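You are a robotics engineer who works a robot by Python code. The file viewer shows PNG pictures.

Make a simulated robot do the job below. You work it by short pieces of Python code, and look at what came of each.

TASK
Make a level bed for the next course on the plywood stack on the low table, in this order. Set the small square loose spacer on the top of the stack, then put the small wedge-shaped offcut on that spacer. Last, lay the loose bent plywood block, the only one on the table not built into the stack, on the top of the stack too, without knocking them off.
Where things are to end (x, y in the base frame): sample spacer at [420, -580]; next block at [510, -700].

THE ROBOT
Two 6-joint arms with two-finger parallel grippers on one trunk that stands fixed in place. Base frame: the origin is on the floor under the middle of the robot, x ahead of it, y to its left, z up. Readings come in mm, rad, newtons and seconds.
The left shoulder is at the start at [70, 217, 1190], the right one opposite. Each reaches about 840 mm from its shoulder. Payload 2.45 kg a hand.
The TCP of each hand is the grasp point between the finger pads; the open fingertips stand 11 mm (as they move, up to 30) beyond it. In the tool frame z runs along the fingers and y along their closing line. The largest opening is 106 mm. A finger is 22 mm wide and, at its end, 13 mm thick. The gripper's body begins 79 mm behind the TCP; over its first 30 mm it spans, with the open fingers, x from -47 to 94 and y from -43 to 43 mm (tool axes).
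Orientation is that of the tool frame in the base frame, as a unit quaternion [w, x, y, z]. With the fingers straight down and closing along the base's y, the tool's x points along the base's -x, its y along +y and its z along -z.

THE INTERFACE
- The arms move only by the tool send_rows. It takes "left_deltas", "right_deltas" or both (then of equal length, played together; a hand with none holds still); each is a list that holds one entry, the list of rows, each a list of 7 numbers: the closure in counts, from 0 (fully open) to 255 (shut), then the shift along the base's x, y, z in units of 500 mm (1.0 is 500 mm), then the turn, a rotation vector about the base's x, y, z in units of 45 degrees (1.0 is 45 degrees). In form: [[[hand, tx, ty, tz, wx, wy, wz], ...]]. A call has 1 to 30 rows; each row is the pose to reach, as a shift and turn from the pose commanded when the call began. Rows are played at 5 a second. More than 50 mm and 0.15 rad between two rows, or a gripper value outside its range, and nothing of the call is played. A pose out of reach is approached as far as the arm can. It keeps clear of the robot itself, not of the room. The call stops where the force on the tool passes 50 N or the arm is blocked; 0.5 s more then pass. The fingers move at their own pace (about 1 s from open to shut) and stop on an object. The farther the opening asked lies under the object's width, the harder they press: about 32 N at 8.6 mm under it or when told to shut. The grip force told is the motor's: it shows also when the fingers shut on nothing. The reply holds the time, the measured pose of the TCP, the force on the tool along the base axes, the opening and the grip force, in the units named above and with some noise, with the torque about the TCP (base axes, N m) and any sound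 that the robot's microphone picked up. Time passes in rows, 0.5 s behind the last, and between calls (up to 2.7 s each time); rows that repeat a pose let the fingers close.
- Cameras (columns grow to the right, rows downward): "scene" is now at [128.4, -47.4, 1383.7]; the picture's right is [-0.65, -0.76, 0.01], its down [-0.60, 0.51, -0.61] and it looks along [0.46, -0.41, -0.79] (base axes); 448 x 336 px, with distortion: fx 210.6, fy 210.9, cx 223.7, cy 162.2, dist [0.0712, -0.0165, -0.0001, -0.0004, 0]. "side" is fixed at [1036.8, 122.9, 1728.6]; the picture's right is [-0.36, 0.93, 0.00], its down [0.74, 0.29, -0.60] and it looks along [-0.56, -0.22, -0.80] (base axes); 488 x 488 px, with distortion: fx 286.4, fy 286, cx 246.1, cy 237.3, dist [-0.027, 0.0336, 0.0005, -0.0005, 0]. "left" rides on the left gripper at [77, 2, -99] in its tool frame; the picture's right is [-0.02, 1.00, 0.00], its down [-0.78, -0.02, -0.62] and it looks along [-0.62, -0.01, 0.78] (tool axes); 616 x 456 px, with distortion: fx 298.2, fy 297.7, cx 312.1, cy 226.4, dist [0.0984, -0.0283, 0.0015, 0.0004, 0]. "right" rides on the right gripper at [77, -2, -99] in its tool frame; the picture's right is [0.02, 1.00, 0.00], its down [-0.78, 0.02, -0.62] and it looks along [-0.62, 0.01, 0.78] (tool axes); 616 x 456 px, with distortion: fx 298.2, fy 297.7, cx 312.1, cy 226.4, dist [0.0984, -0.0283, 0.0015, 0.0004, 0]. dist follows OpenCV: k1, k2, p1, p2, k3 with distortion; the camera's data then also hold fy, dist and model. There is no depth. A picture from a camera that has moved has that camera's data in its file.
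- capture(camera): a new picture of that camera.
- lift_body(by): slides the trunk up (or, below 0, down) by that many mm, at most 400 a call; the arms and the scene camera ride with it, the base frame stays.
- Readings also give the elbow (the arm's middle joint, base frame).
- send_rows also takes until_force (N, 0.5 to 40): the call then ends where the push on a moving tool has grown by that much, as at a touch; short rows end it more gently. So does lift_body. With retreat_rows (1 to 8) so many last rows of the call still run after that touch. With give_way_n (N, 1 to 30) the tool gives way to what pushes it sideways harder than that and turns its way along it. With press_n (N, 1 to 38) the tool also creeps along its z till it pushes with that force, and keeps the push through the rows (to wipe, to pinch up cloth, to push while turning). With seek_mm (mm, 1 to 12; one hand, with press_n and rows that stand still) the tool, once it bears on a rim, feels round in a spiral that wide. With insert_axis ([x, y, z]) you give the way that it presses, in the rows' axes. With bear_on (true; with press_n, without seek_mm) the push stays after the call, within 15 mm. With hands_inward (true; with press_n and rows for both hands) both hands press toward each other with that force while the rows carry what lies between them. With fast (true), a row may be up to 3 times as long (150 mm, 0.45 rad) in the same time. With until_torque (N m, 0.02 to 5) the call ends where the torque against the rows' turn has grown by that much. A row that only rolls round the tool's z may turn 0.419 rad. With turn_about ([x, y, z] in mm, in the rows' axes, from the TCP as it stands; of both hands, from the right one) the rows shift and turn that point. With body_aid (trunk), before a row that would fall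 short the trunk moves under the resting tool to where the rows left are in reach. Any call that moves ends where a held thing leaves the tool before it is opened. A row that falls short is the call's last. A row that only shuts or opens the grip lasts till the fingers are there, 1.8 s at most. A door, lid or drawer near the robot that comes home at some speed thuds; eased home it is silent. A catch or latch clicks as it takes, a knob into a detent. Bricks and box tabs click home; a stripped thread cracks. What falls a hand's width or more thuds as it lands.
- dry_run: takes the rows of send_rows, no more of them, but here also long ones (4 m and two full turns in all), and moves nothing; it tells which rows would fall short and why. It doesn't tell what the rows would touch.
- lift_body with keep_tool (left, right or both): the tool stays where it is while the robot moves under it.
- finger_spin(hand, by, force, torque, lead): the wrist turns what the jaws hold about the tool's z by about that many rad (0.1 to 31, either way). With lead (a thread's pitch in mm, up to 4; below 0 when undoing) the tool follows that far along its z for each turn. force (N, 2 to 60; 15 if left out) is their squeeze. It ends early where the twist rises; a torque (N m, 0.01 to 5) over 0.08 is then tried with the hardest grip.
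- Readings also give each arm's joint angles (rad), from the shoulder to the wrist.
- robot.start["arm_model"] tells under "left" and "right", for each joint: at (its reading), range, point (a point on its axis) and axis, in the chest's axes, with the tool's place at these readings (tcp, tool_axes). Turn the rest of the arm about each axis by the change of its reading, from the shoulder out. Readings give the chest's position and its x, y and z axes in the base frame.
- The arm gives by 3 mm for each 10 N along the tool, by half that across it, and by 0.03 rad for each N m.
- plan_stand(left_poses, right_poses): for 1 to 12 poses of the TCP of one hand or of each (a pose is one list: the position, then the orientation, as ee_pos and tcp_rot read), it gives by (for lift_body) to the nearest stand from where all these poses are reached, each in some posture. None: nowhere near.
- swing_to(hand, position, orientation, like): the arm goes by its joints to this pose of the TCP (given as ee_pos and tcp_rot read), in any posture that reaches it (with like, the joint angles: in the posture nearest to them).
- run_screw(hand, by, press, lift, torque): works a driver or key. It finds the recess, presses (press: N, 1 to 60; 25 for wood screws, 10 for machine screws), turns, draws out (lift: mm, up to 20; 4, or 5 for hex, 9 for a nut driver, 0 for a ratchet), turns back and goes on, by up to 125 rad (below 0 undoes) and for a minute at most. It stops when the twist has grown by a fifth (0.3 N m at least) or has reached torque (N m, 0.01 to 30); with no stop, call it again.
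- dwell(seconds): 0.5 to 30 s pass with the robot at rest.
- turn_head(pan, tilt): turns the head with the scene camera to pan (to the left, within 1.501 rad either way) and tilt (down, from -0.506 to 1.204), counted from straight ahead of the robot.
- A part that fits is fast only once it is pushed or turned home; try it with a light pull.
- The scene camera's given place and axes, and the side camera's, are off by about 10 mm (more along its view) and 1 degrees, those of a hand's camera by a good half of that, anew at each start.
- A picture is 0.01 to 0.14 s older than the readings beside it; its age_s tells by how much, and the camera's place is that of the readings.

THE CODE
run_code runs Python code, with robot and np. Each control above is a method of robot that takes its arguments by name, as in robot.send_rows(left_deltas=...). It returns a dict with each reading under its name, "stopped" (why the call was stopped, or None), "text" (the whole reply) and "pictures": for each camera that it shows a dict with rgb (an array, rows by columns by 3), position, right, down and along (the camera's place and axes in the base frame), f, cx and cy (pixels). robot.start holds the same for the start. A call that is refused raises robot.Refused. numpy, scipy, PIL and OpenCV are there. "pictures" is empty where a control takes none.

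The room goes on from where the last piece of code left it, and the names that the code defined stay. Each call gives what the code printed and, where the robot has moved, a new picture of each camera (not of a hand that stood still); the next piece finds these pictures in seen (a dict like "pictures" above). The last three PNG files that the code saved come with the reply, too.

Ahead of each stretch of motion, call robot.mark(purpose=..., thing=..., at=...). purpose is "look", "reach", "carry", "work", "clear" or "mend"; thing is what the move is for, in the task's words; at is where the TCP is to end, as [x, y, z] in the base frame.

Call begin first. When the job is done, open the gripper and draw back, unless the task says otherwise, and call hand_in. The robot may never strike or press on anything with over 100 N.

Request:
begin()

```text
The code runs in /workdir/runs/start0.
time_s: 0.0
left_ee_pos: [401.1, 341.0, 1177.9]
left_tcp_rot: [0.0, 0.0, 1.0, -0.001]
left_wrist_force: [-0.7, 0.2, 0.2]
left_moment: [0.02, 0.0, 0.01]
left_finger_gap: 106.1
left_gripper_force: 0.0
left_joint angles: [0.11, 2.56, 0.0, 1.946, 2.545, -1.356, 0.199]
left_elbow: [65.9, 379.4, 1440.7]
right_ee_pos: [357.2, -369.5, 1202.8]
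right_tcp_rot: [0.001, 0.002, 1.0, -0.003]
right_wrist_force: [0.3, 0.1, -0.8]
right_moment: [0.02, 0.02, 0.02]
right_finger_gap: 106.2
right_gripper_force: 0.1
right_joint angles: [0.391, 2.166, 0.0, 1.979, 2.255, -1.703, 0.351]
right_elbow: [36.3, -464.5, 1354.1]
trunk travel left (down, up): [-662.0, 278.0]
chest position: [11.8, 6.7, 1190.7]
chest axes: [[0.9999, 0.0097, -0.0107], [-0.0098, 0.9999, -0.0062], [0.0107, 0.0063, 0.9999]]
head pan, tilt: [-0.721, 0.906]
at 0 s; pictures: scene, right, left, side
```

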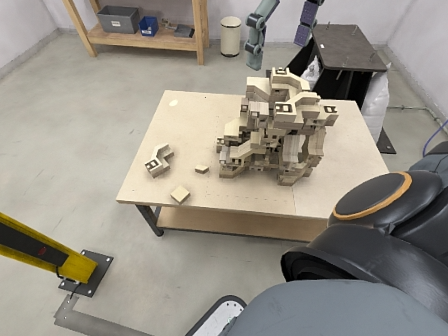

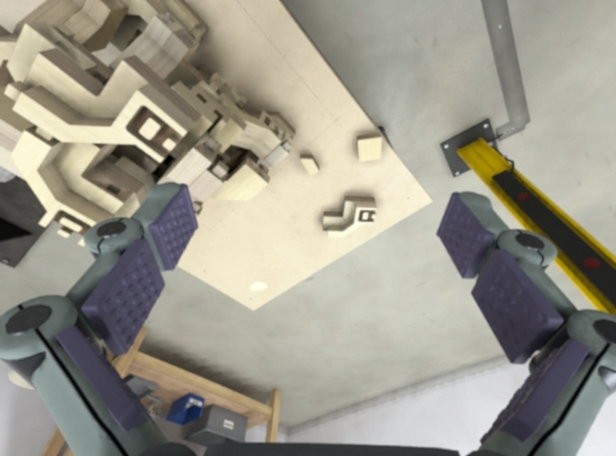

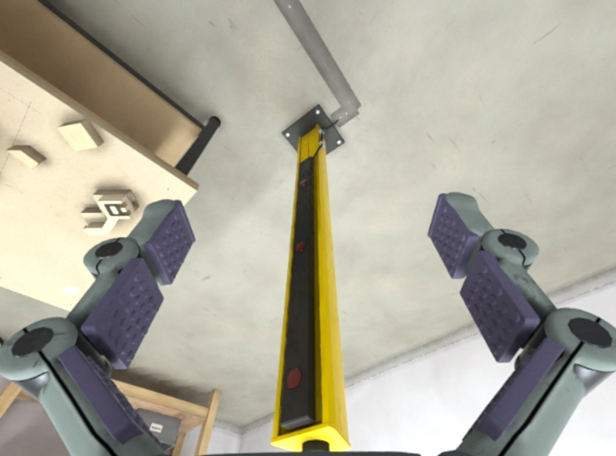

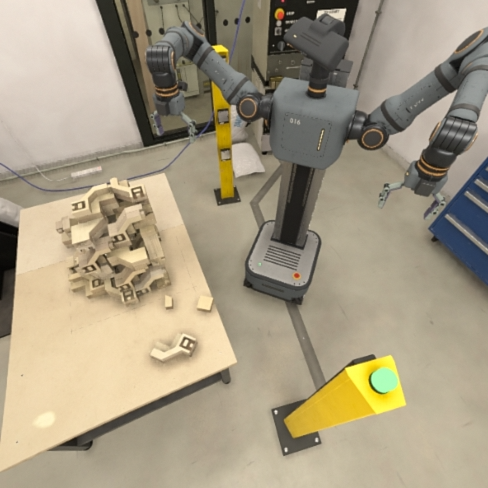

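```python
import cv2, numpy as np, json
from PIL import Image
from scipy.spatial.transform import Rotation as Rot
S=robot.start
print(S.keys())
for k,p in S['pictures'].items():
    print(k,{a:(b if a!='rgb' else b.shape) for a,b in p.items()})
print(S['arm_model'])
def save(p,name,box=None,sc=3):
    im=p['rgb'] if isinstance(p,dict) else p
    if box: im=im[box[1]:box[3],box[0]:box[2]]
    im=cv2.resize(np.ascontiguousarray(im),None,fx=sc,fy=sc,interpolation=cv2.INTER_CUBIC)
    Image.fromarray(im).save(name)
P0=S['pictures']
save(P0['scene'],'a.png',(110,50,370,230),5)
save(P0['side'],'b.png',(40,160,250,380),5)
save(P0['right'],'c.png',(0,0,440,320),3)
```

```text
dict_keys(['stopped', 'text', 'time_s', 'left_ee_pos', 'left_tcp_rot', 'left_wrist_force', 'left_moment', 'left_finger_gap', 'left_gripper_force', 'left_joint angles', 'left_elbow', 'right_ee_pos', 'right_tcp_rot', 'right_wrist_force', 'right_moment', 'right_finger_gap', 'right_gripper_force', 'right_joint angles', 'right_elbow', 'trunk travel left (down, up)', 'chest position', 'chest axes', 'head pan, tilt', 'pictures', 'arm_model'])
scene {'position': array([ 128.4,  -47.4, 1383.7]), 'right': array([-0.6528, -0.7574,  0.0118]), 'down': array([-0.603 ,  0.5102, -0.6133]), 'along': array([ 0.4585, -0.4075, -0.7897]), 'f': 210.6, 'cx': 223.7, 'cy': 162.2, 'fy': 210.9, 'dist': array([ 0.0712, -0.0165, -0.0001, -0.0004,  0.    ]), 'model': 'radial', 'age_s': 0.045, 'rgb': (336, 448, 3)}
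right {'position': array([ 279.9, -369.9, 1303.6]), 'right': array([-0.0176,  0.9998, -0.0047]), 'down': array([0.7817, 0.0168, 0.6234]), 'along': array([ 0.6234,  0.0073, -0.7819]), 'f': 298.2, 'cx': 312.1, 'cy': 226.4, 'fy': 297.7, 'dist': array([ 0.0984, -0.0283,  0.0015,  0.0004,  0.    ]), 'model': 'radial', 'age_s': 0.034, 'rgb': (456, 616, 3)}
left {'position': array([ 323.5,  341.4, 1276.4]), 'right': array([ 0.0196,  0.9998, -0.0031]), 'down': array([ 0.7818, -0.0133,  0.6234]), 'along': array([ 0.6234, -0.0147, -0.7819]), 'f': 298.2, 'cx': 312.1, 'cy': 226.4, 'fy': 297.7, 'dist': array([ 0.0984, -0.0283,  0.0015,  0.0004,  0.    ]), 'model': 'radial', 'age_s': 0.032, 'rgb': (456, 616, 3)}
side {'position': array([1036.8,  122.9, 1728.6]), 'right': array([-0.3614,  0.9324,  0.    ]), 'down': array([ 0.7433,  0.2881, -0.6037]), 'along': array([-0.5629, -0.2182, -0.7972]), 'f': 286.4, 'cx': 246.1, 'cy': 237.3, 'fy': 286.0, 'dist': array([-0.027 ,  0.0336,  0.0005, -0.0005,  0.    ]), 'model': 'radial', 'age_s': 0.073, 'rgb': (488, 488, 3)}
{'left': {'at': [0.11048, 2.56057, 0.0, 1.94569, 2.54504, -1.35542, 0.19844], 'range': [[-1.15192, 2.96706], [-0.40143, 2.56563], [0.0, 0.0], [0.03491, 2.51327], [-2.86234, 2.86234], [-2.00713, 0.95993], [-3.00197, 3.00197]], 'point': [[57.2, 140.3, 0.2], [57.2, 209.3, 0.6], [48.2, 257.8, 75.0], [56.5, 371.1, 252.1], [163.6, 365.4, 256.5], [374.2, 321.6, 214.3], [375.5, 322.1, 159.3]], 'axis': [[0.0001, -1.0, -0.0062], [0.9927, -0.0007, 0.1209], [0.0, 0.0, 0.0], [0.0663, 0.8393, -0.5396], [-0.9607, 0.1998, 0.1926], [-0.2062, -0.9784, -0.014], [-0.024, -0.0092, 0.9997]], 'slides': [False, False, False, False, False, False, False], 'tcp': [379.4, 323.6, -2.6], 'tool_axes': [[-0.9997, 0.0096, -0.0239], [0.0093, 0.9999, 0.0095], [0.024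, 0.0092, -0.9997]]}, 'right': {'at': [0.39113, 2.16683, 0.0, 1.9792, 2.25444, -1.70274, 0.35046], 'range': [[-1.15192, 2.96706], [-0.40143, 2.56563], [0.0, 0.0], [0.03491, 2.51327], [-2.86234, 2.86234], [-2.00713, 0.95993], [-3.00197, 3.00197]], 'point': [[57.2, -155.1, -1.6], [57.2, -224.1, -2.1], [37.6, -298.3, 43.6], [19.1, -471.4, 161.7], [120.1, -460.2, 196.3], [324.4, -388.3, 230.4], [325.7, -387.9, 175.4]], 'axis': [[0.0001, -1.0, -0.0062], [-0.9203, 0.0024, -0.3911], [0.0, 0.0, 0.0], [-0.3237, 0.5566, 0.7651], [0.9318, 0.3277, 0.1558], [0.3316, -0.9434, 0.0011], [0.0234, 0.0071, -0.9997]], 'slides': [False, False, False, False, False, False, False], 'tcp': [329.5, -386.8, 13.5], 'tool_axes': [[-0.9996, 0.0126, -0.0234], [0.0124, 0.9999, 0.0074], [0.0234, 0.0071, -0.9997]]}}
at 0 s; pictures: a.png, b.png, c.png
```

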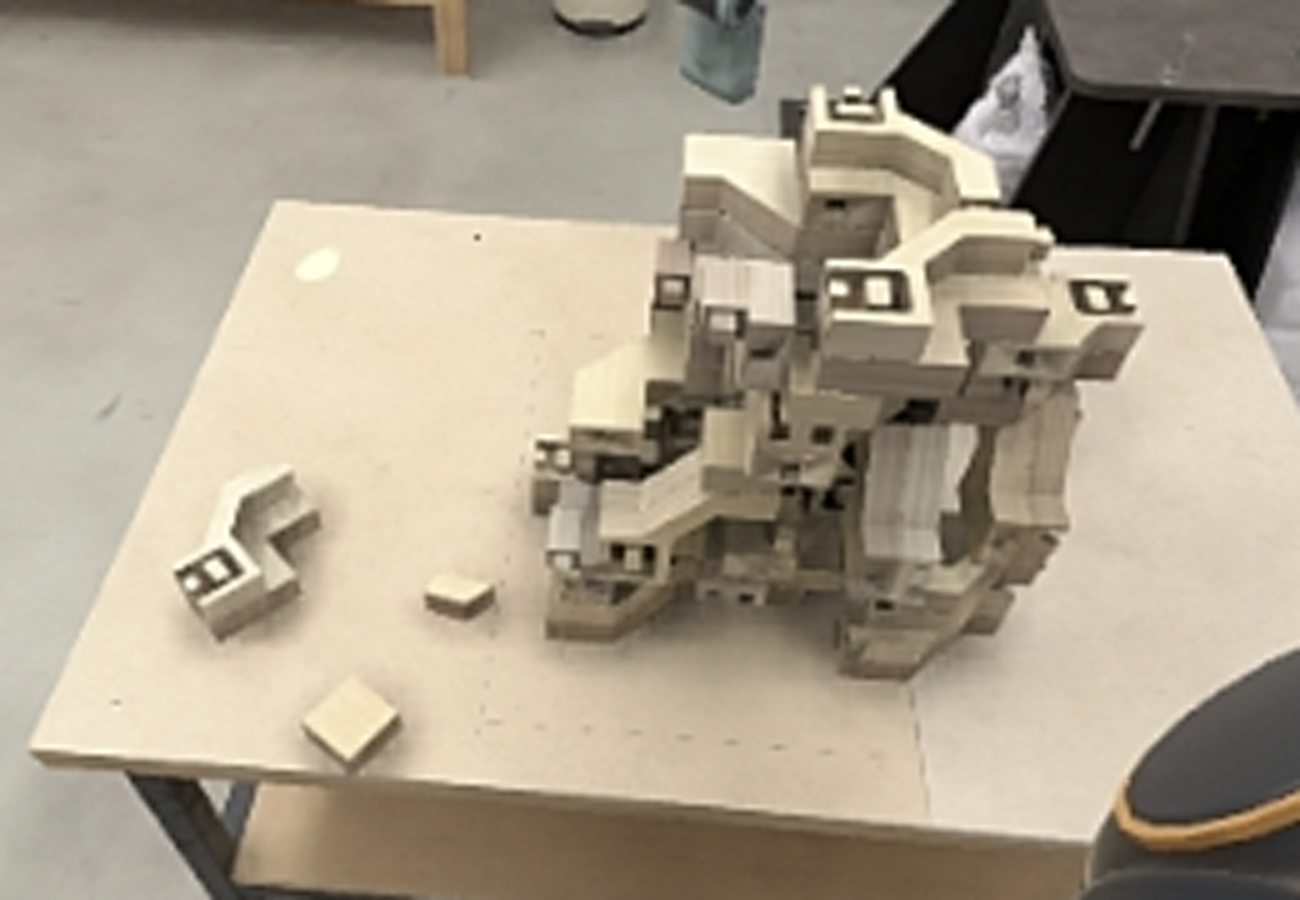

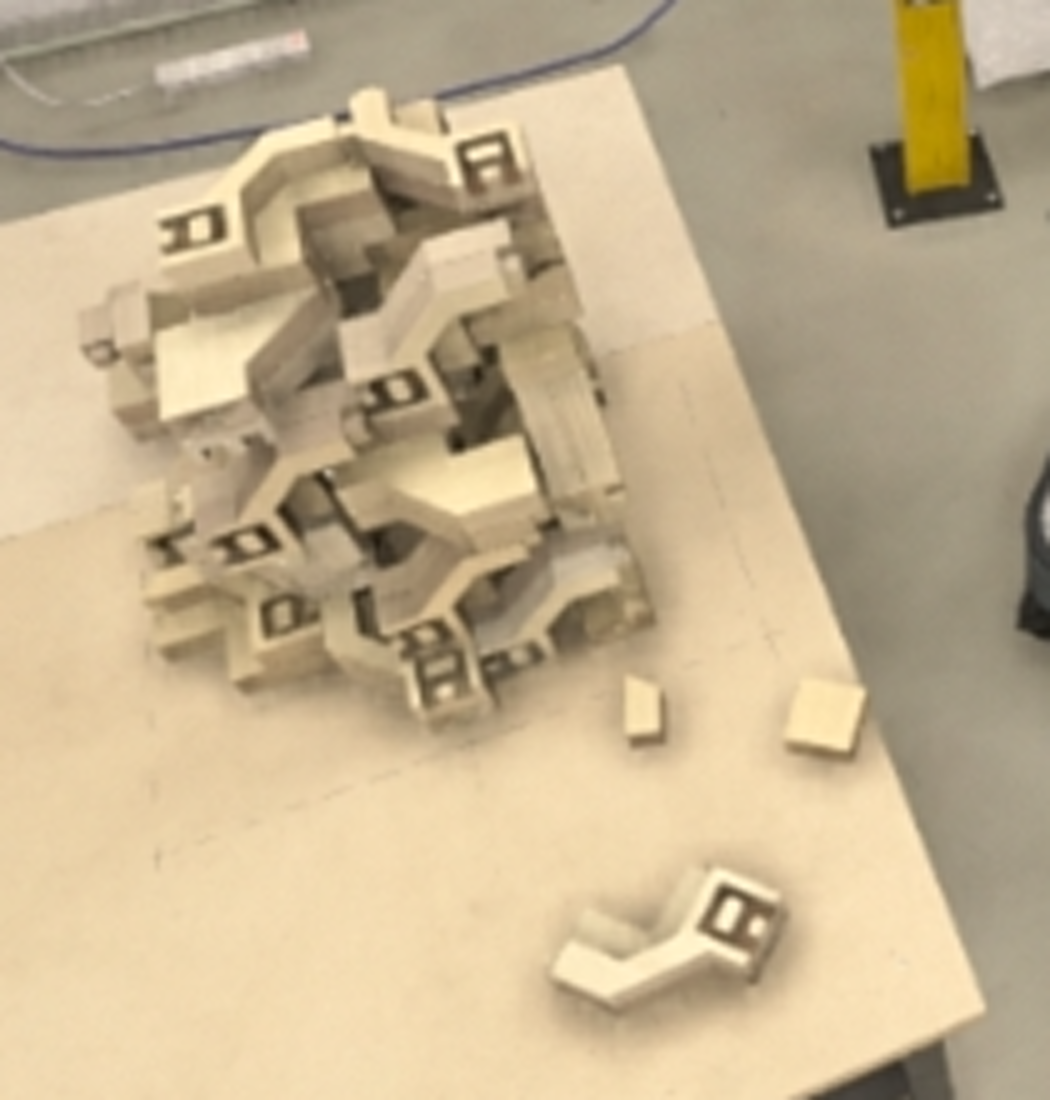

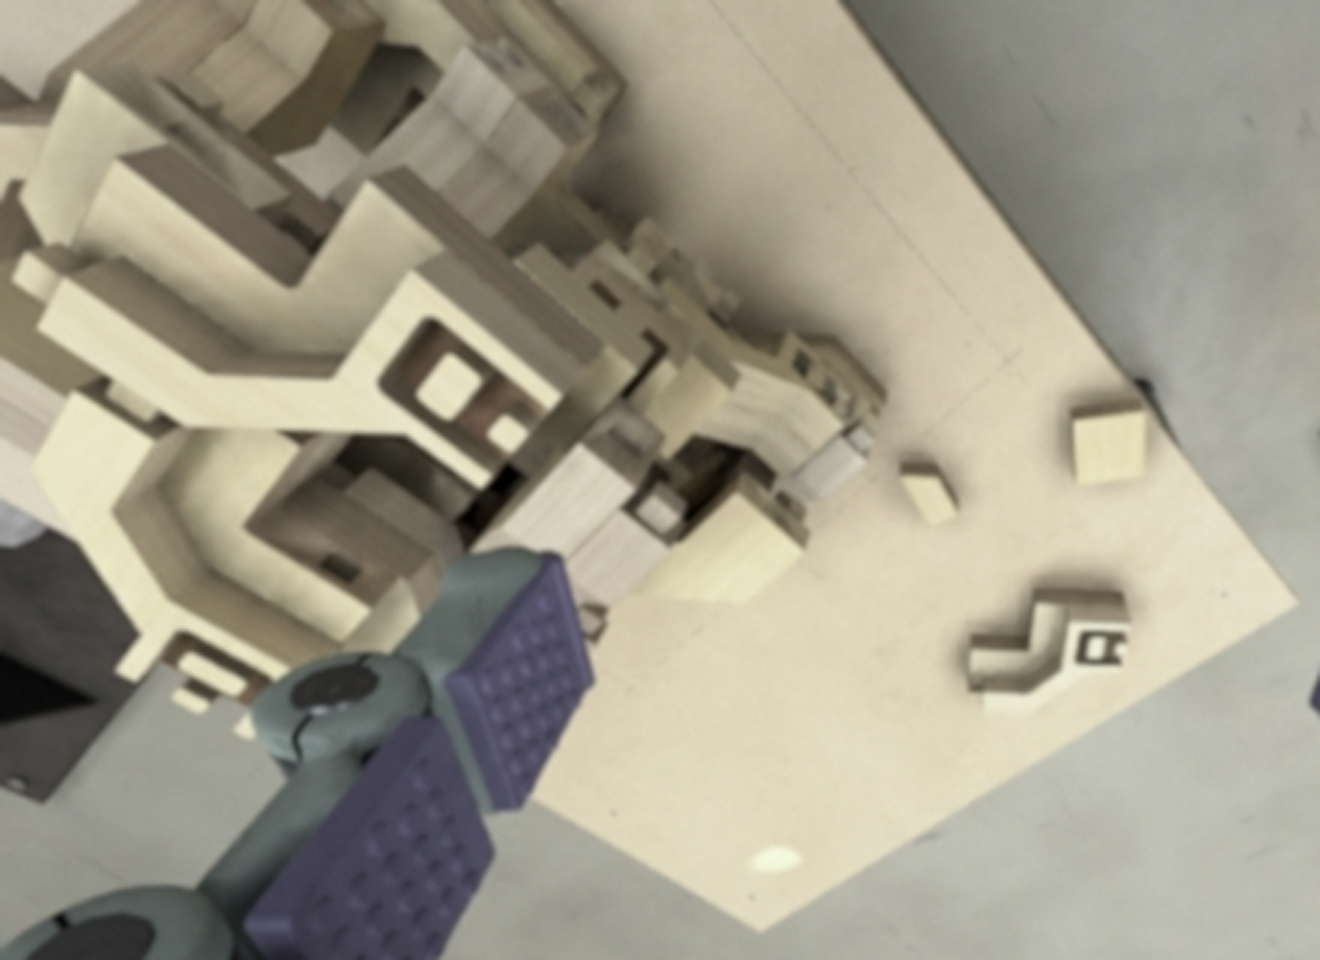

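```python
def cap(cam,n=6):
    ims=[];p=None
    for i in range(n):
        r=robot.capture(camera=cam); p=r['pictures'][cam]; ims.append(p['rgb'].astype(float))
    p=dict(p); p['rgb']=np.clip(np.mean(ims,0),0,255).astype(np.uint8); return p
def K(p): return np.array([[p['f'],0,p['cx']],[0,p.get('fy',p['f']),p['cy']],[0,0,1.]])
def Rm(p): return np.array([p['right'],p['down'],p['along']],float)
def ray(p,uv):
    n=cv2.undistortPointsIter(np.array([[uv]],float),K(p),np.array(p['dist'],float),None,None,(3,100,1e-9))[0,0]
    d=Rm(p).T@np.array([n[0],n[1],1]); return np.array(p['position'],float),d/np.linalg.norm(d)
def proj(p,X):
    X=np.atleast_2d(np.array(X,float)); c=(X-p['position'])@Rm(p).T
    uv,_=cv2.projectPoints(c,np.zeros(3),np.zeros(3),K(p),np.array(p['dist'],float)); return uv[:,0]
def onz(p,uv,z):
    o,d=ray(p,uv); return o+d*(z-o[2])/d[2]
def tri(obs):
    A=np.zeros((3,3));b=np.zeros(3)
    for p,uv in obs:
        o,d=ray(p,uv);M=np.eye(3)-np.outer(d,d);A+=M;b+=M@o
    X=np.linalg.solve(A,b)
    return X,[np.round(proj(p,X)[0]-uv,1) for p,uv in obs]
np.set_printoptions(precision=1,suppress=True)
A={c:cap(c,8) for c in ['scene','side','right','left']}
save(A['right'],'a.png',None,2)
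save(A['left'],'b.png',(0,80,220,340),5)
save(A['side'],'c.png',None,3)
```

```text
at 0 s; pictures: a.png, b.png, c.png
```

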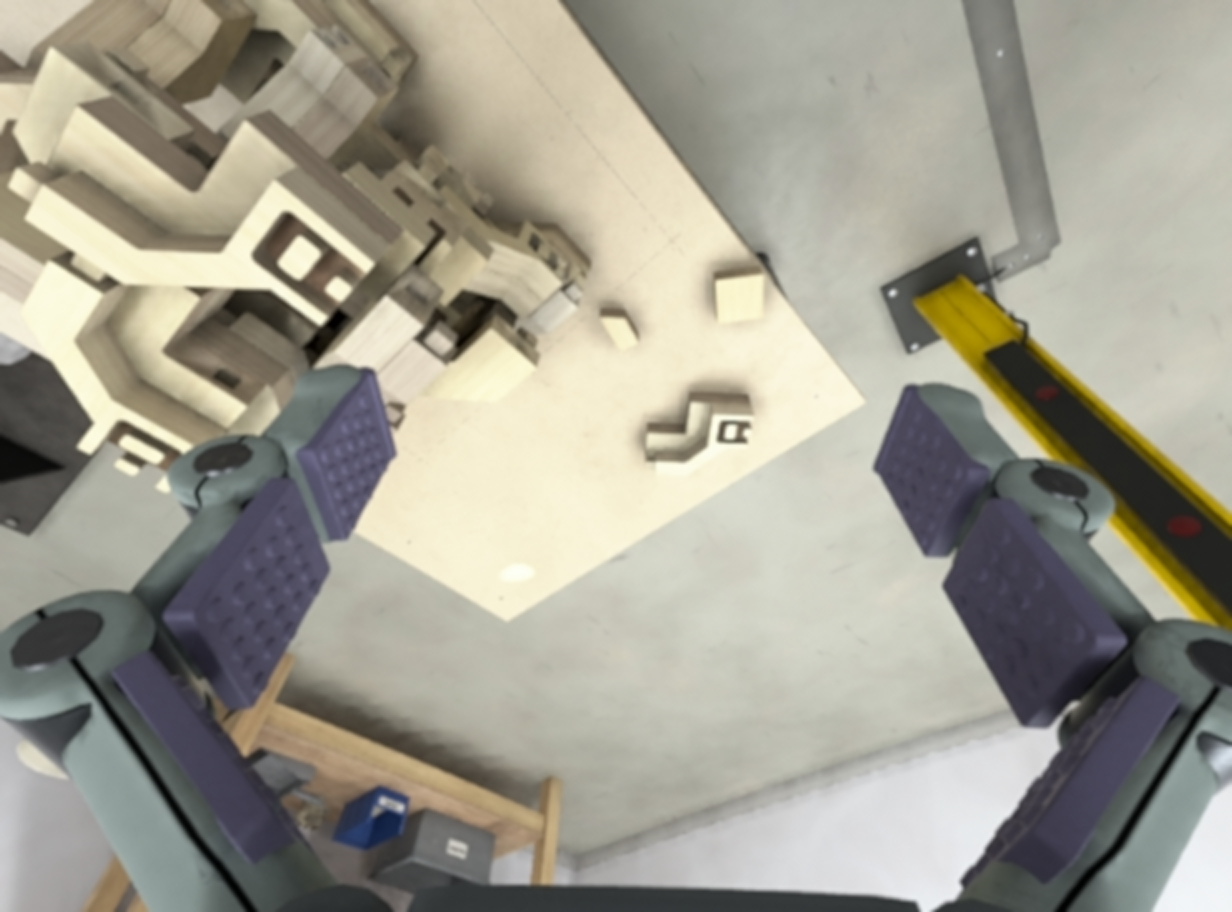

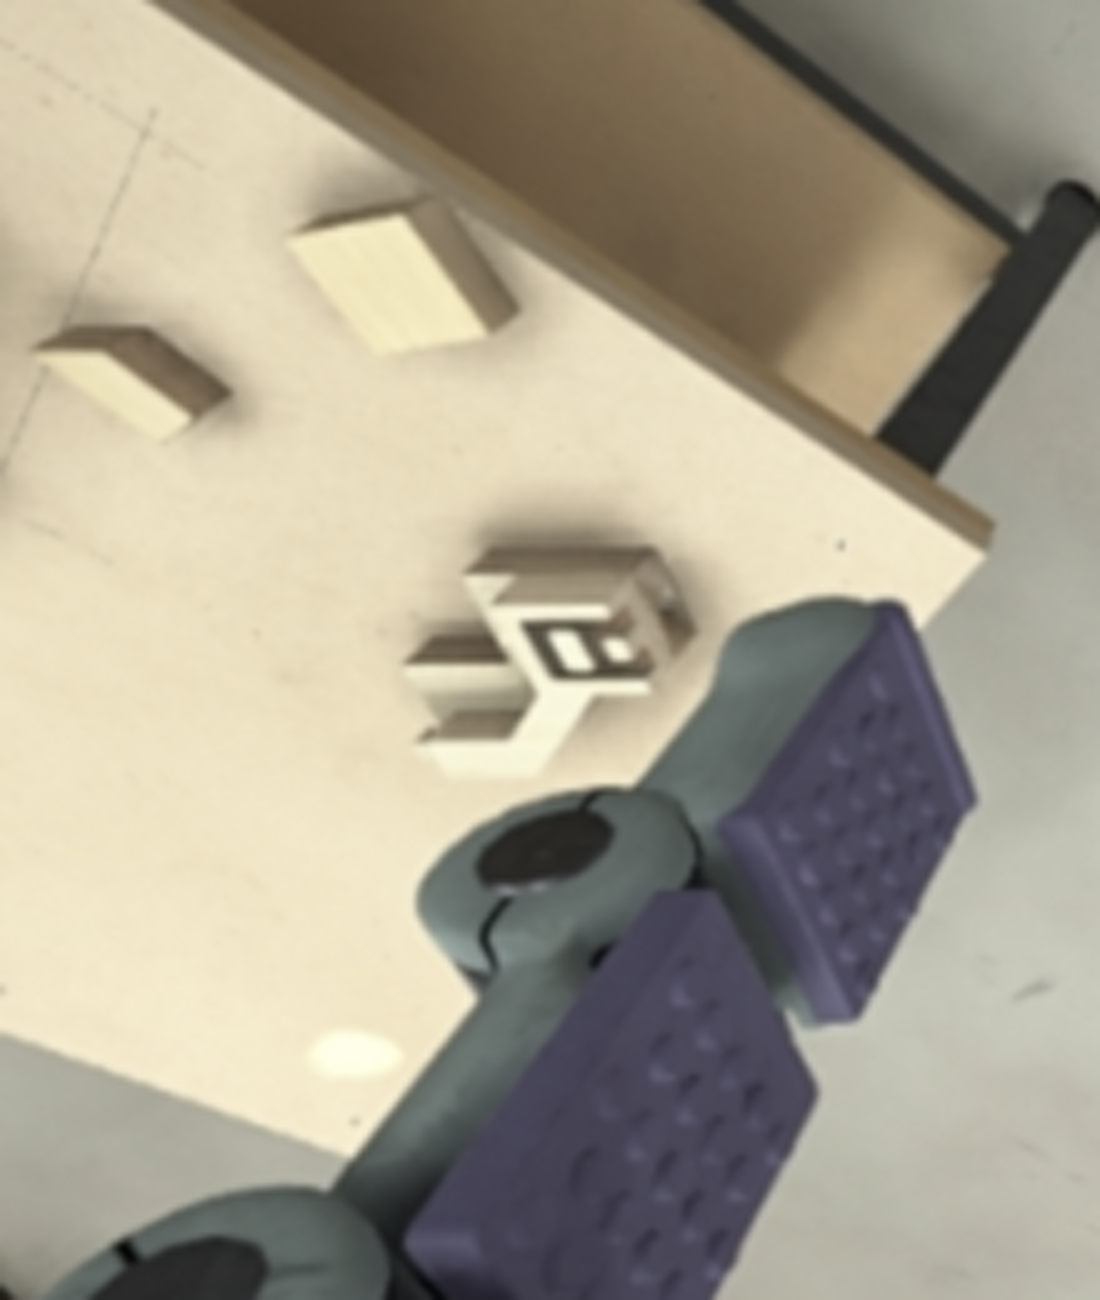

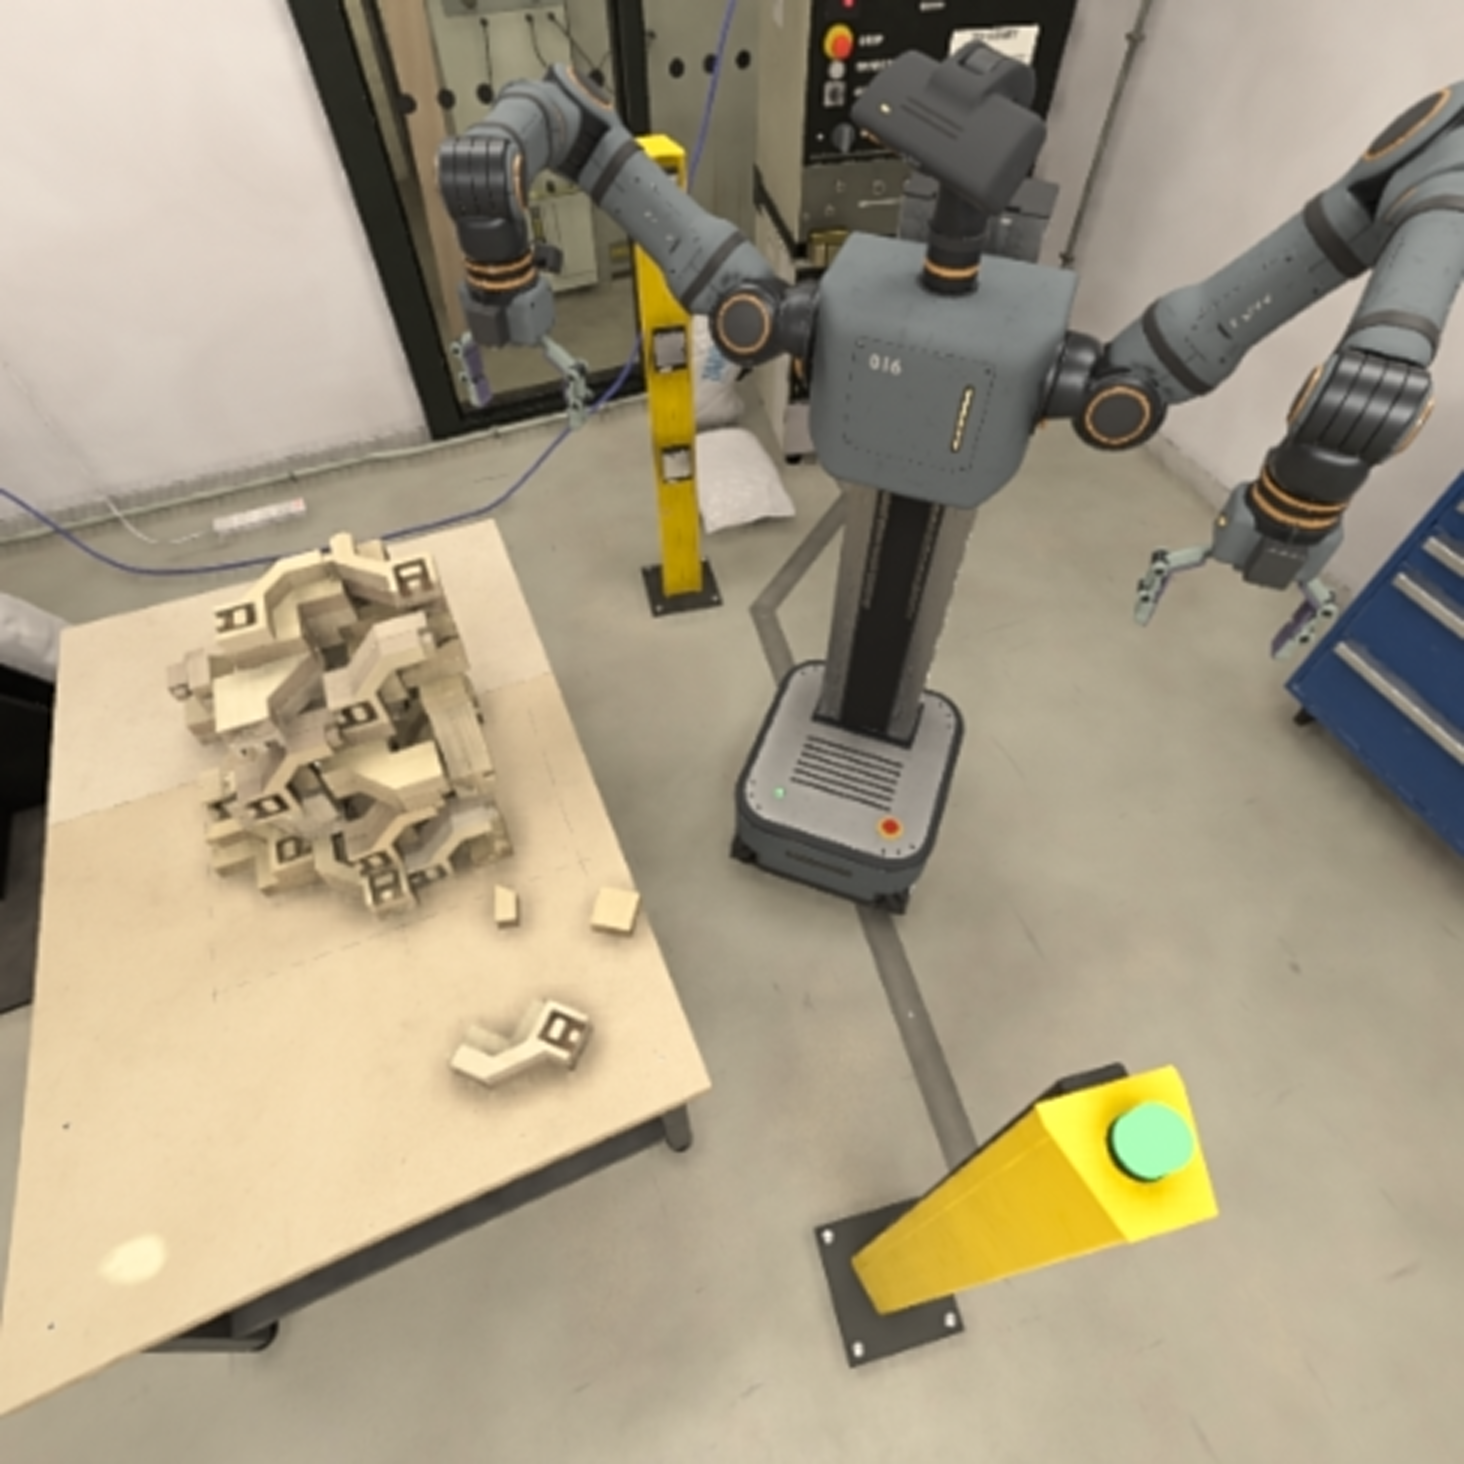

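```python
def zoom(p,box,sc,name=None,pts=None,gam=1.0,step=10,ret=False):
    im=p['rgb'][box[1]:box[3],box[0]:box[2]].astype(float)/255
    im=(im**gam*255).astype(np.uint8)
    im=cv2.resize(np.ascontiguousarray(im),None,fx=sc,fy=sc,interpolation=cv2.INTER_CUBIC)
    if pts is not None:
        for i,q in enumerate(pts):
            c=(int(round((q[0]-box[0]+.5)*sc-.5)),int(round((q[1]-box[1]+.5)*sc-.5)))
            cv2.circle(im,c,3,(255,0,0),-1); cv2.putText(im,str(i),(c[0]+4,c[1]-4),0,.45,(255,0,0),1)
    if name: Image.fromarray(im).save(name)
    if ret: return im
def U(x,y,box=(0,0),sc=1): return np.array([box[0]+(x+.5)/sc-.5,box[1]+(y+.5)/sc-.5])
sc_=lambda x,y:U(x,y,(110,50),5)
si_=lambda x,y:U(x,y,(40,160),5)
si3=lambda x,y:U(x,y,(0,0),3)
r3=lambda x,y:U(x,y,(0,0),3)
r2=lambda x,y:U(x,y,(0,0),2)
l5=lambda x,y:U(x,y,(0,80),5)
C={
'tcorner':dict(scene=sc_(30,750),side=si3(711,1084),right=r3(1298,602),left=l5(986,553)),
'dot1':dict(scene=sc_(117,702),right=r3(1224,594),left=l5(841,544)),
'spot':dict(scene=sc_(317,264),side=si3(134,1259),right=r3(776,859),left=l5(354,1054)),
'dot2':dict(side=si3(51,1326),right=r3(752,897),left=l5(354,1121)),
'dot3':dict(scene=sc_(477,237),side=si3(66,1126),right=r3(614,812)),
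'cross':dict(right=r3(1009,360),left=l5(146,133)),
'sp_a':dict(scene=sc_(400,716),side=si_(803,677),right=r3(1073,417),left=l5(290,241)),
'sp_b':dict(scene=sc_(348,762),side=si_(866,688),right=r3(1145,409),left=l5(401,214)),
'sp_c':dict(scene=sc_(303,722),side=si_(851,752),right=r3(1146,476),left=l5(490,335)),
'sp_d':dict(scene=sc_(355,677),side=si_(785,740),right=r3(1077,484),left=l5(381,355)),
'bl_peg':dict(scene=sc_(217,570),side=si_(729,911),right=r3(1096,648),left=l5(570,650)),
'topA_peg':dict(scene=sc_(878,290),side=si_(487,153),right=r3(449,386)),
'topB_peg':dict(scene=sc_(856,108),side=si_(203,225),right=r3(212,673)),
}
for k,v in C.items():
    print(k,*tri([(A[c],uv) for c,uv in v.items()]))
for c in ['scene','side','right']:
    pass
```

```text
tcorner [777.6  -1.8 534.9] [array([ 2.3, -2.9]), array([3.7, 1. ]), array([ 0. , -1.6]), array([-0.4,  0.5])]
dot1 [768.2 -73.4 538.2] [array([ 1.1, -1.5]), array([ 1.5, -1.3]), array([1.5, 0.3])]
spot [1202.4 -565.4  531.2] [array([ 1.4, -0.4]), array([2.2, 2. ]), array([0.7, 0.6]), array([-1.4,  0.5])]
dot2 [1280.8 -608.3  528.3] [array([1. , 1.6]), array([-0.1,  0. ]), array([-2.1,  0.2])]
dot3 [1121.  -760.2  529.1] [array([ 1.1, -0.3]), array([1.8, 0.9]), array([0.1, 1.2])]
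cross [ 544.  -308.9  542.4] [array([-0.1,  1. ]), array([-0.3, -1.1])]
sp_a [ 583.7 -256.6  560.1] [array([ 0.9, -2.9]), array([3.1, 0.7]), array([-1.7,  0.5]), array([ 0.1, -2.2])]
sp_b [ 572.9 -197.9  563.9] [array([ 1.4, -3.1]), array([3.4, 0.4]), array([-1.8, -0.2]), array([ 1. , -0.8])]
sp_c [ 631.7 -187.   563.6] [array([ 0.8, -2.7]), array([3. , 0.3]), array([-1.7, -0.8]), array([ 0.9, -0.5])]
sp_d [ 642.6 -246.2  560.3] [array([ 0.5, -2.3]), array([2.7, 0.5]), array([-1.7, -0.5]), array([ 0.3, -0.9])]
bl_peg [ 798.7 -209.4  595.2] [array([ 1.6, -2.1]), array([3.1, 1.2]), array([-0.2, -0.6]), array([-0.4,  0.1])]
topA_peg [ 422.3 -569.3  946.9] [array([-0.6,  0.6]), array([1.2, 0.2]), array([-5.6,  2.1])]
topB_peg [ 568.9 -721.8  950.9] [array([-0.1,  0.8]), array([0.7, 0.3]), array([-3.3,  2.8])]
at 0 s; pictures: none, as the robot has not moved
```

```python
from scipy.optimize import least_squares
def adj(p,d):
    q=dict(p); R=Rm(p); R2=Rot.from_rotvec(d[:3]).as_matrix()@R
    q['right'],q['down'],q['along']=R2; q['position']=np.array(p['position'])+R.T@d[3:]; return q
def ortho(p,z,xr,yr,res=0.4,grid=True):
    xs=np.arange(xr[1],xr[0],-res); ys=np.arange(yr[1],yr[0],-res)
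    Y,X=np.meshgrid(ys,xs)
    uv=proj(p,np.c_[X.ravel(),Y.ravel(),np.full(X.size,z)]).reshape(X.shape+(2,)).astype(np.float32)
    im=cv2.remap(p['rgb'],uv[...,0],uv[...,1],cv2.INTER_CUBIC)
    if grid:
        for x in range(int(np.ceil(xr[0]/50)*50),int(xr[1]),50):
            r=int((xr[1]-x)/res); cv2.line(im,(0,r),(im.shape[1],r),(0,120,255),1); cv2.putText(im,str(x),(2,r-2),0,.45,(0,0,255),1)
        for y in range(int(np.ceil(yr[0]/50)*50),int(yr[1]),50):
            c=int((yr[1]-y)/res); cv2.line(im,(c,0),(c,im.shape[0]),(0,120,255),1); cv2.putText(im,str(y),(c+2,12),0,.45,(0,0,255),1)
    return im
C['A_c1']=dict(scene=sc_(931,325),right=r3(413,270),side=si_(519,120))
C['A_c2']=dict(scene=sc_(835,322),right=r3(561,395))
C['A_l1']=dict(scene=sc_(968,366),right=r3(368,181))
C['A_l2']=dict(scene=sc_(1049,307),right=r3(116,159))
C['A_l3']=dict(scene=sc_(961,303),right=r3(292,287))
C['B_k']=dict(scene=sc_(948,158),right=r3(113,510),side=si_(284,154))
C['B_k2']=dict(scene=sc_(891,135),right=r3(170,598),side=si_(238,197))
C['B_l']=dict(scene=sc_(893,196),right=r3(245,523),side=si_(298,207))
C['bolt1']=dict(side=si3(828,1237),right=r2(893,293))
C['bolt2']=dict(side=si3(857,1349),right=r2(913,347))
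cams=['scene','side','right','left']
def BA(C,views,camof):
    keys=list(C); X0=np.array([tri([(views[c],uv) for c,uv in C[k].items()])[0] for k in keys])
    sig={'scene':(.0175*.7,8),'side':(.0175*.7,8),'right':(.01*.7,4.5),'left':(.01*.7,4.5)}
    def f(x):
        D={c:x[6*i:6*i+6] for i,c in enumerate(cams)}; X=x[24:].reshape(-1,3)
        V={v:adj(p,D[camof(v)]) for v,p in views.items()}
        r=[]
        for c in cams: r+=list(D[c][:3]/sig[c][0])+list(D[c][3:]/sig[c][1])
        for k,Xk in zip(keys,X):
            for v,uv in C[k].items(): r+=list((proj(V[v],Xk)[0]-uv)/0.5)
        return np.array(r)
    s=least_squares(f,np.r_[np.zeros(24),X0.ravel()],x_scale=np.r_[np.tile([.01]*3+[5]*3,4),np.ones(X0.size)*5],loss='soft_l1',f_scale=2)
    D={c:s.x[6*i:6*i+6] for i,c in enumerate(cams)}
    return D,dict(zip(keys,s.x[24:].reshape(-1,3)))
D,X=BA(C,A,lambda v:v)
B={c:adj(A[c],D[c]) for c in cams}
for c in cams: print(c,np.degrees(D[c][:3]).round(2),D[c][3:])
for k,v in C.items(): print(k,*tri([(B[c],uv) for c,uv in v.items()]))
zt=X['topA_peg'][2]
Image.fromarray(ortho(B['right'],zt,(250,700),(-880,-450),.45)).save('a.png')
Image.fromarray(ortho(B['side'],zt,(250,700),(-880,-450),.45)).save('b.png')
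Image.fromarray(ortho(B['scene'],zt,(250,700),(-880,-450),.45)).save('c.png')
```

```text
scene [ 0.  -0.3 -0.4] [-2.3 -6.3 20.2]
side [-0.5 -0.7 -0.2] [ 2.6  2.8 -3.2]
right [-0.1 -0.1  0.6] [ 0.7 -0.3  0.6]
left [ 0.3  0.3 -0.5] [-0.  -2.  -5.4]
tcorner [770.4  -4.2 542.7] [array([-0. ,  0.1]), array([0.1, 0.3]), array([ 0.1, -0.2]), array([-0.5,  0.2])]
dot1 [761.8 -79.9 546.3] [array([0.1, 0.4]), array([-0. ,  0.1]), array([-0.1,  0.6])]
spot [1182.  -558.9  545.2] [array([0.1, 0.1]), array([0.2, 0.1]), array([-0.1,  0.1]), array([-0. ,  0.2])]
dot2 [1257.5 -596.1  545.4] [array([-0. , -0.2]), array([-0. , -0.1]), array([0.3, 0.1])]
dot3 [1101.4 -748.   543.6] [array([-0.1, -0. ]), array([ 0.1, -0. ]), array([-0.2, -0. ])]
cross [ 538.2 -310.1  546.5] [array([-0. ,  0.2]), array([-0. , -0.2])]
sp_a [ 576.2 -254.2  571.4] [array([ 0.1, -0.4]), array([0.1, 0.2]), array([0.1, 0.6]), array([-0.4, -1.2])]
sp_b [ 566.1 -196.6  574.2] [array([ 0.5, -0.3]), array([0.3, 0. ]), array([0. , 0.3]), array([0.4, 0.2])]
sp_c [ 624.2 -186.2  573.7] [array([-0.3, -0.1]), array([-0.1, -0.3]), array([-0.3, -0.3]), array([0.5, 0.1])]
sp_d [ 634.3 -244.3  571.3] [array([-0.4, -0. ]), array([-0.2, -0.1]), array([-0.3, -0.3]), array([ 0. , -0.2])]
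bl_peg [ 788.8 -209.1  604.6] [array([ 0.1, -0.1]), array([0.1, 0.2]), array([ 0.1, -0.2]), array([-0.2,  0.1])]
topA_peg [ 416.5 -555.3  958.8] [array([0. , 0.1]), array([-0.1, -0.1]), array([0.2, 0.4])]
topB_peg [ 559.6 -705.5  960.4] [array([-0., -0.]), array([0.1, 0.1]), array([-0.5,  0.1])]
A_c1 [ 375.2 -553.5  958.9] [array([0., 0.]), array([ 0.7, -0.1]), array([-0.2, -0.1])]
A_c2 [ 417.5 -515.8  956.1] [array([-0.3, -0.2]), array([-0.4, -0.8])]
A_l1 [ 354.5 -576.6  927.5] [array([-0.1, -0.1]), array([-0.3, -0.5])]
A_l2 [ 352.5 -658.   930.7] [array([-0., -0.]), array([-0. , -0.1])]
A_l3 [ 390.2 -614.   934.8] [array([-0.2, -0.1]), array([-0.4, -0.5])]
B_k [ 474.6 -701.6  960.7] [array([0.1, 0.1]), array([1.6, 0.1]), array([-0.3, -0.3])]
B_k2 [ 523.1 -706.8  955. ] [array([ 0.8, -0. ]), array([1.8, 1.2]), array([0. , 0.1])]
B_l [ 497.5 -683.3  928.6] [array([-0. ,  0.1]), array([-1.1,  0.5]), array([0.2, 0.1])]
bolt1 [814.6 215.6  42.4] [array([-0.1,  0. ]), array([ 0.1, -0. ])]
bolt2 [943.7 302.4  41. ] [array([-0.2,  0.1]), array([ 0.3, -0.1])]
at 0 s; pictures: a.png, b.png, c.png
```

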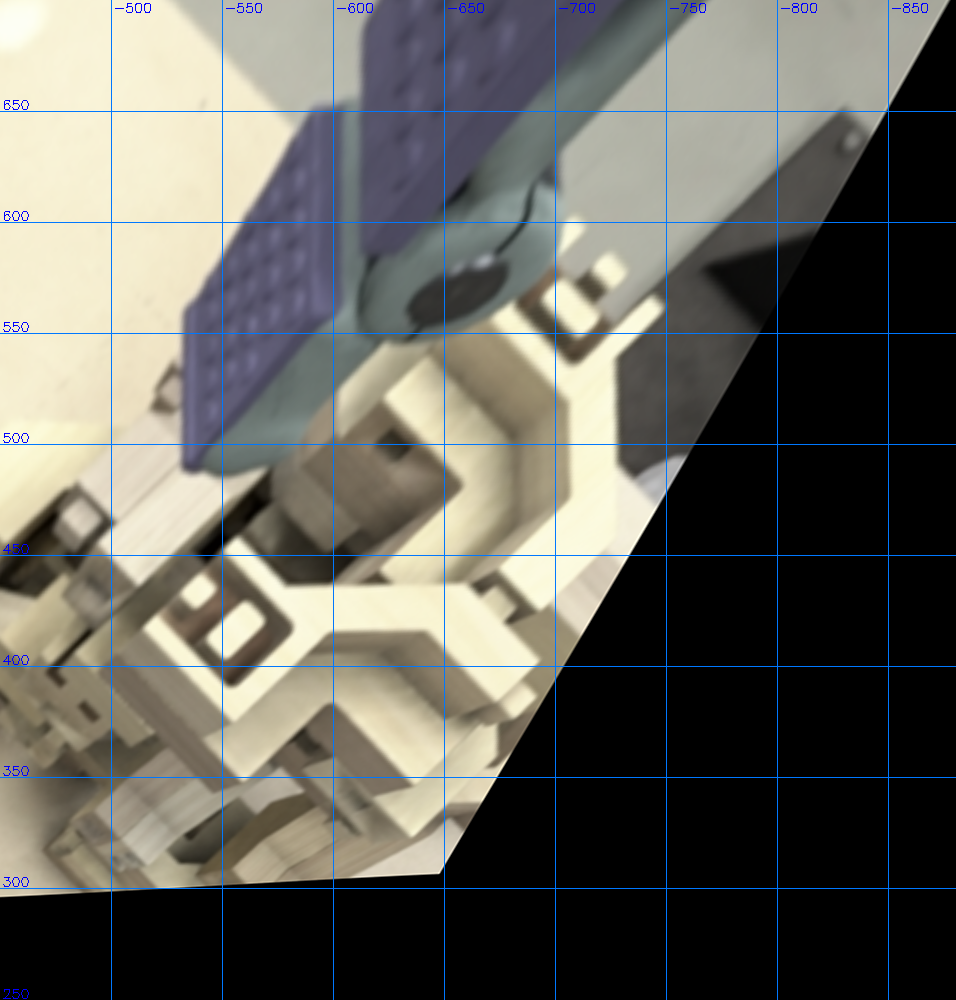

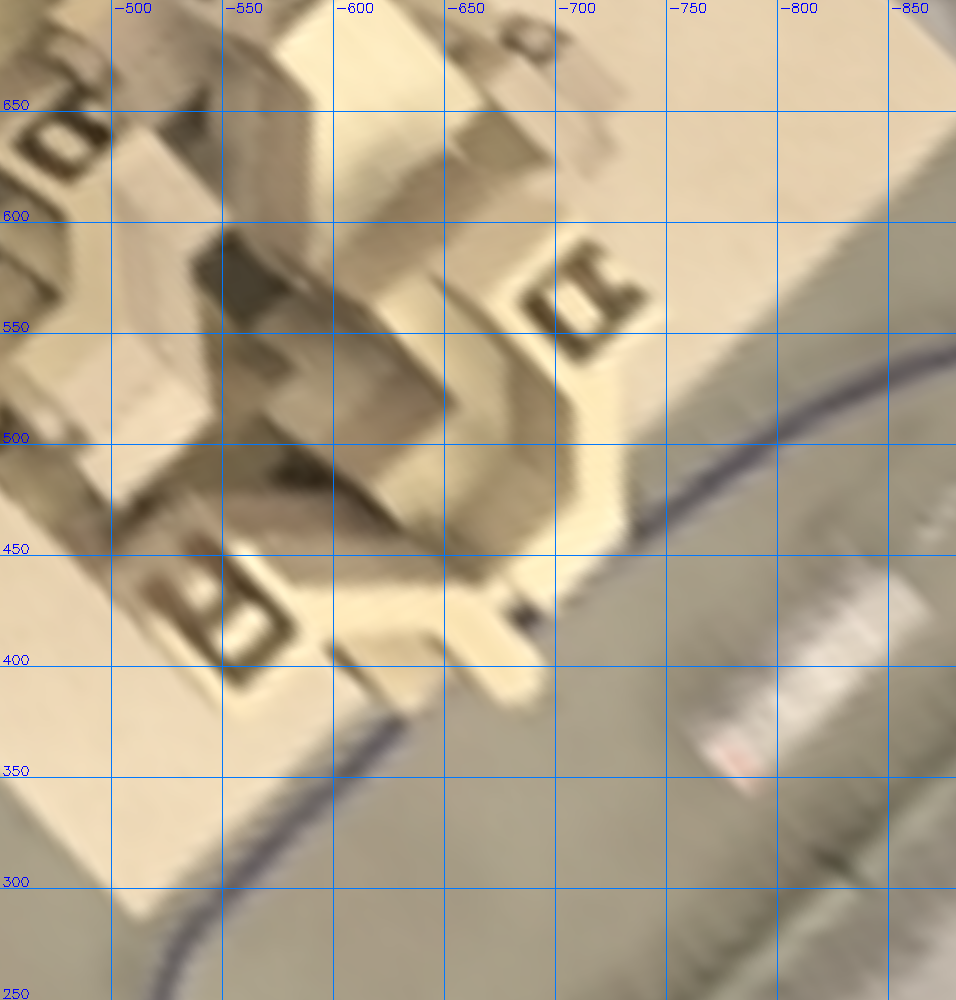

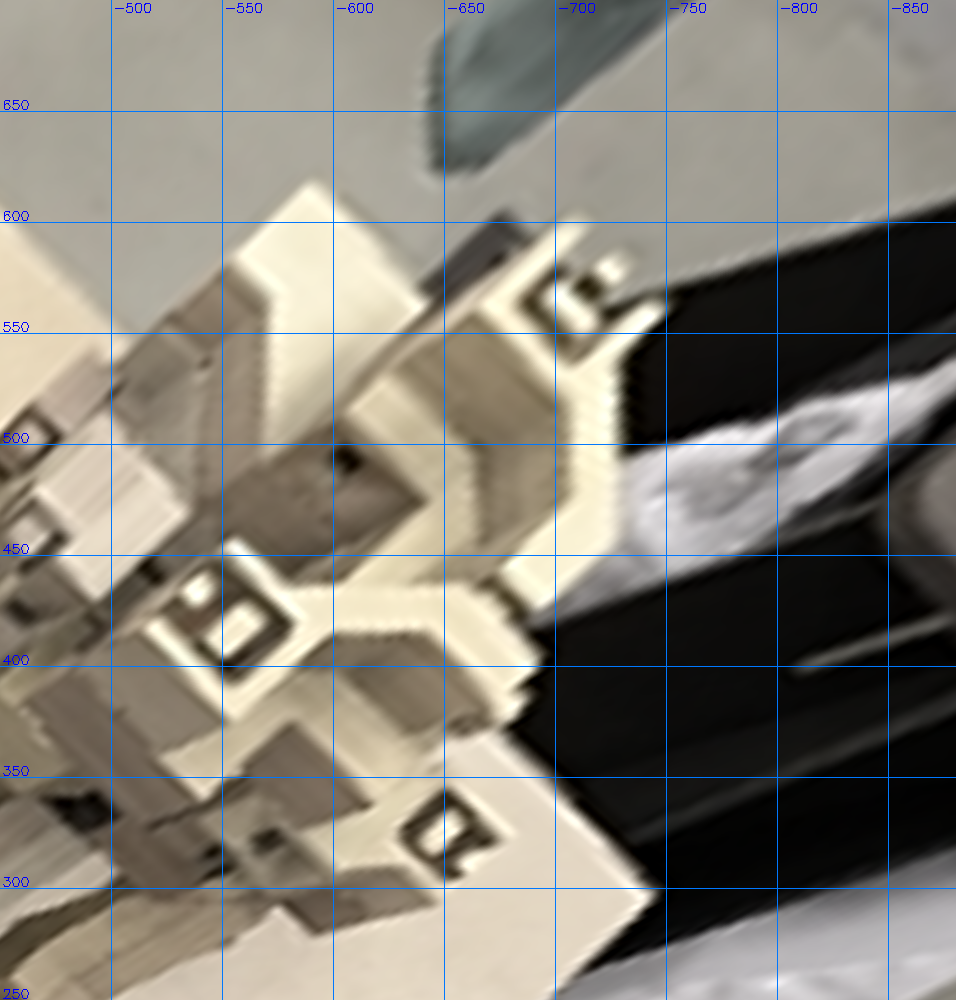

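```python
def mosaic(ps,z,xr,yr,res,name,gam=2.0):
    ims=[]
    for p in ps:
        q=dict(p); q['rgb']=((p['rgb']/255.)**gam*255).astype(np.uint8)
        ims.append(ortho(q,z,xr,yr,res))
    if len(ims)==4: im=np.vstack([np.hstack(ims[:2]),np.hstack(ims[2:])])
    else: im=np.hstack(ims)
    Image.fromarray(im).save(name)
mosaic([B[c] for c in cams],604.6,(720,950),(-380,-130),.4,'a.png')
mosaic([B[c] for c in cams],572,(530,730),(-400,-150),.4,'b.png')
```

```text
at 0 s; pictures: a.png, b.png
```

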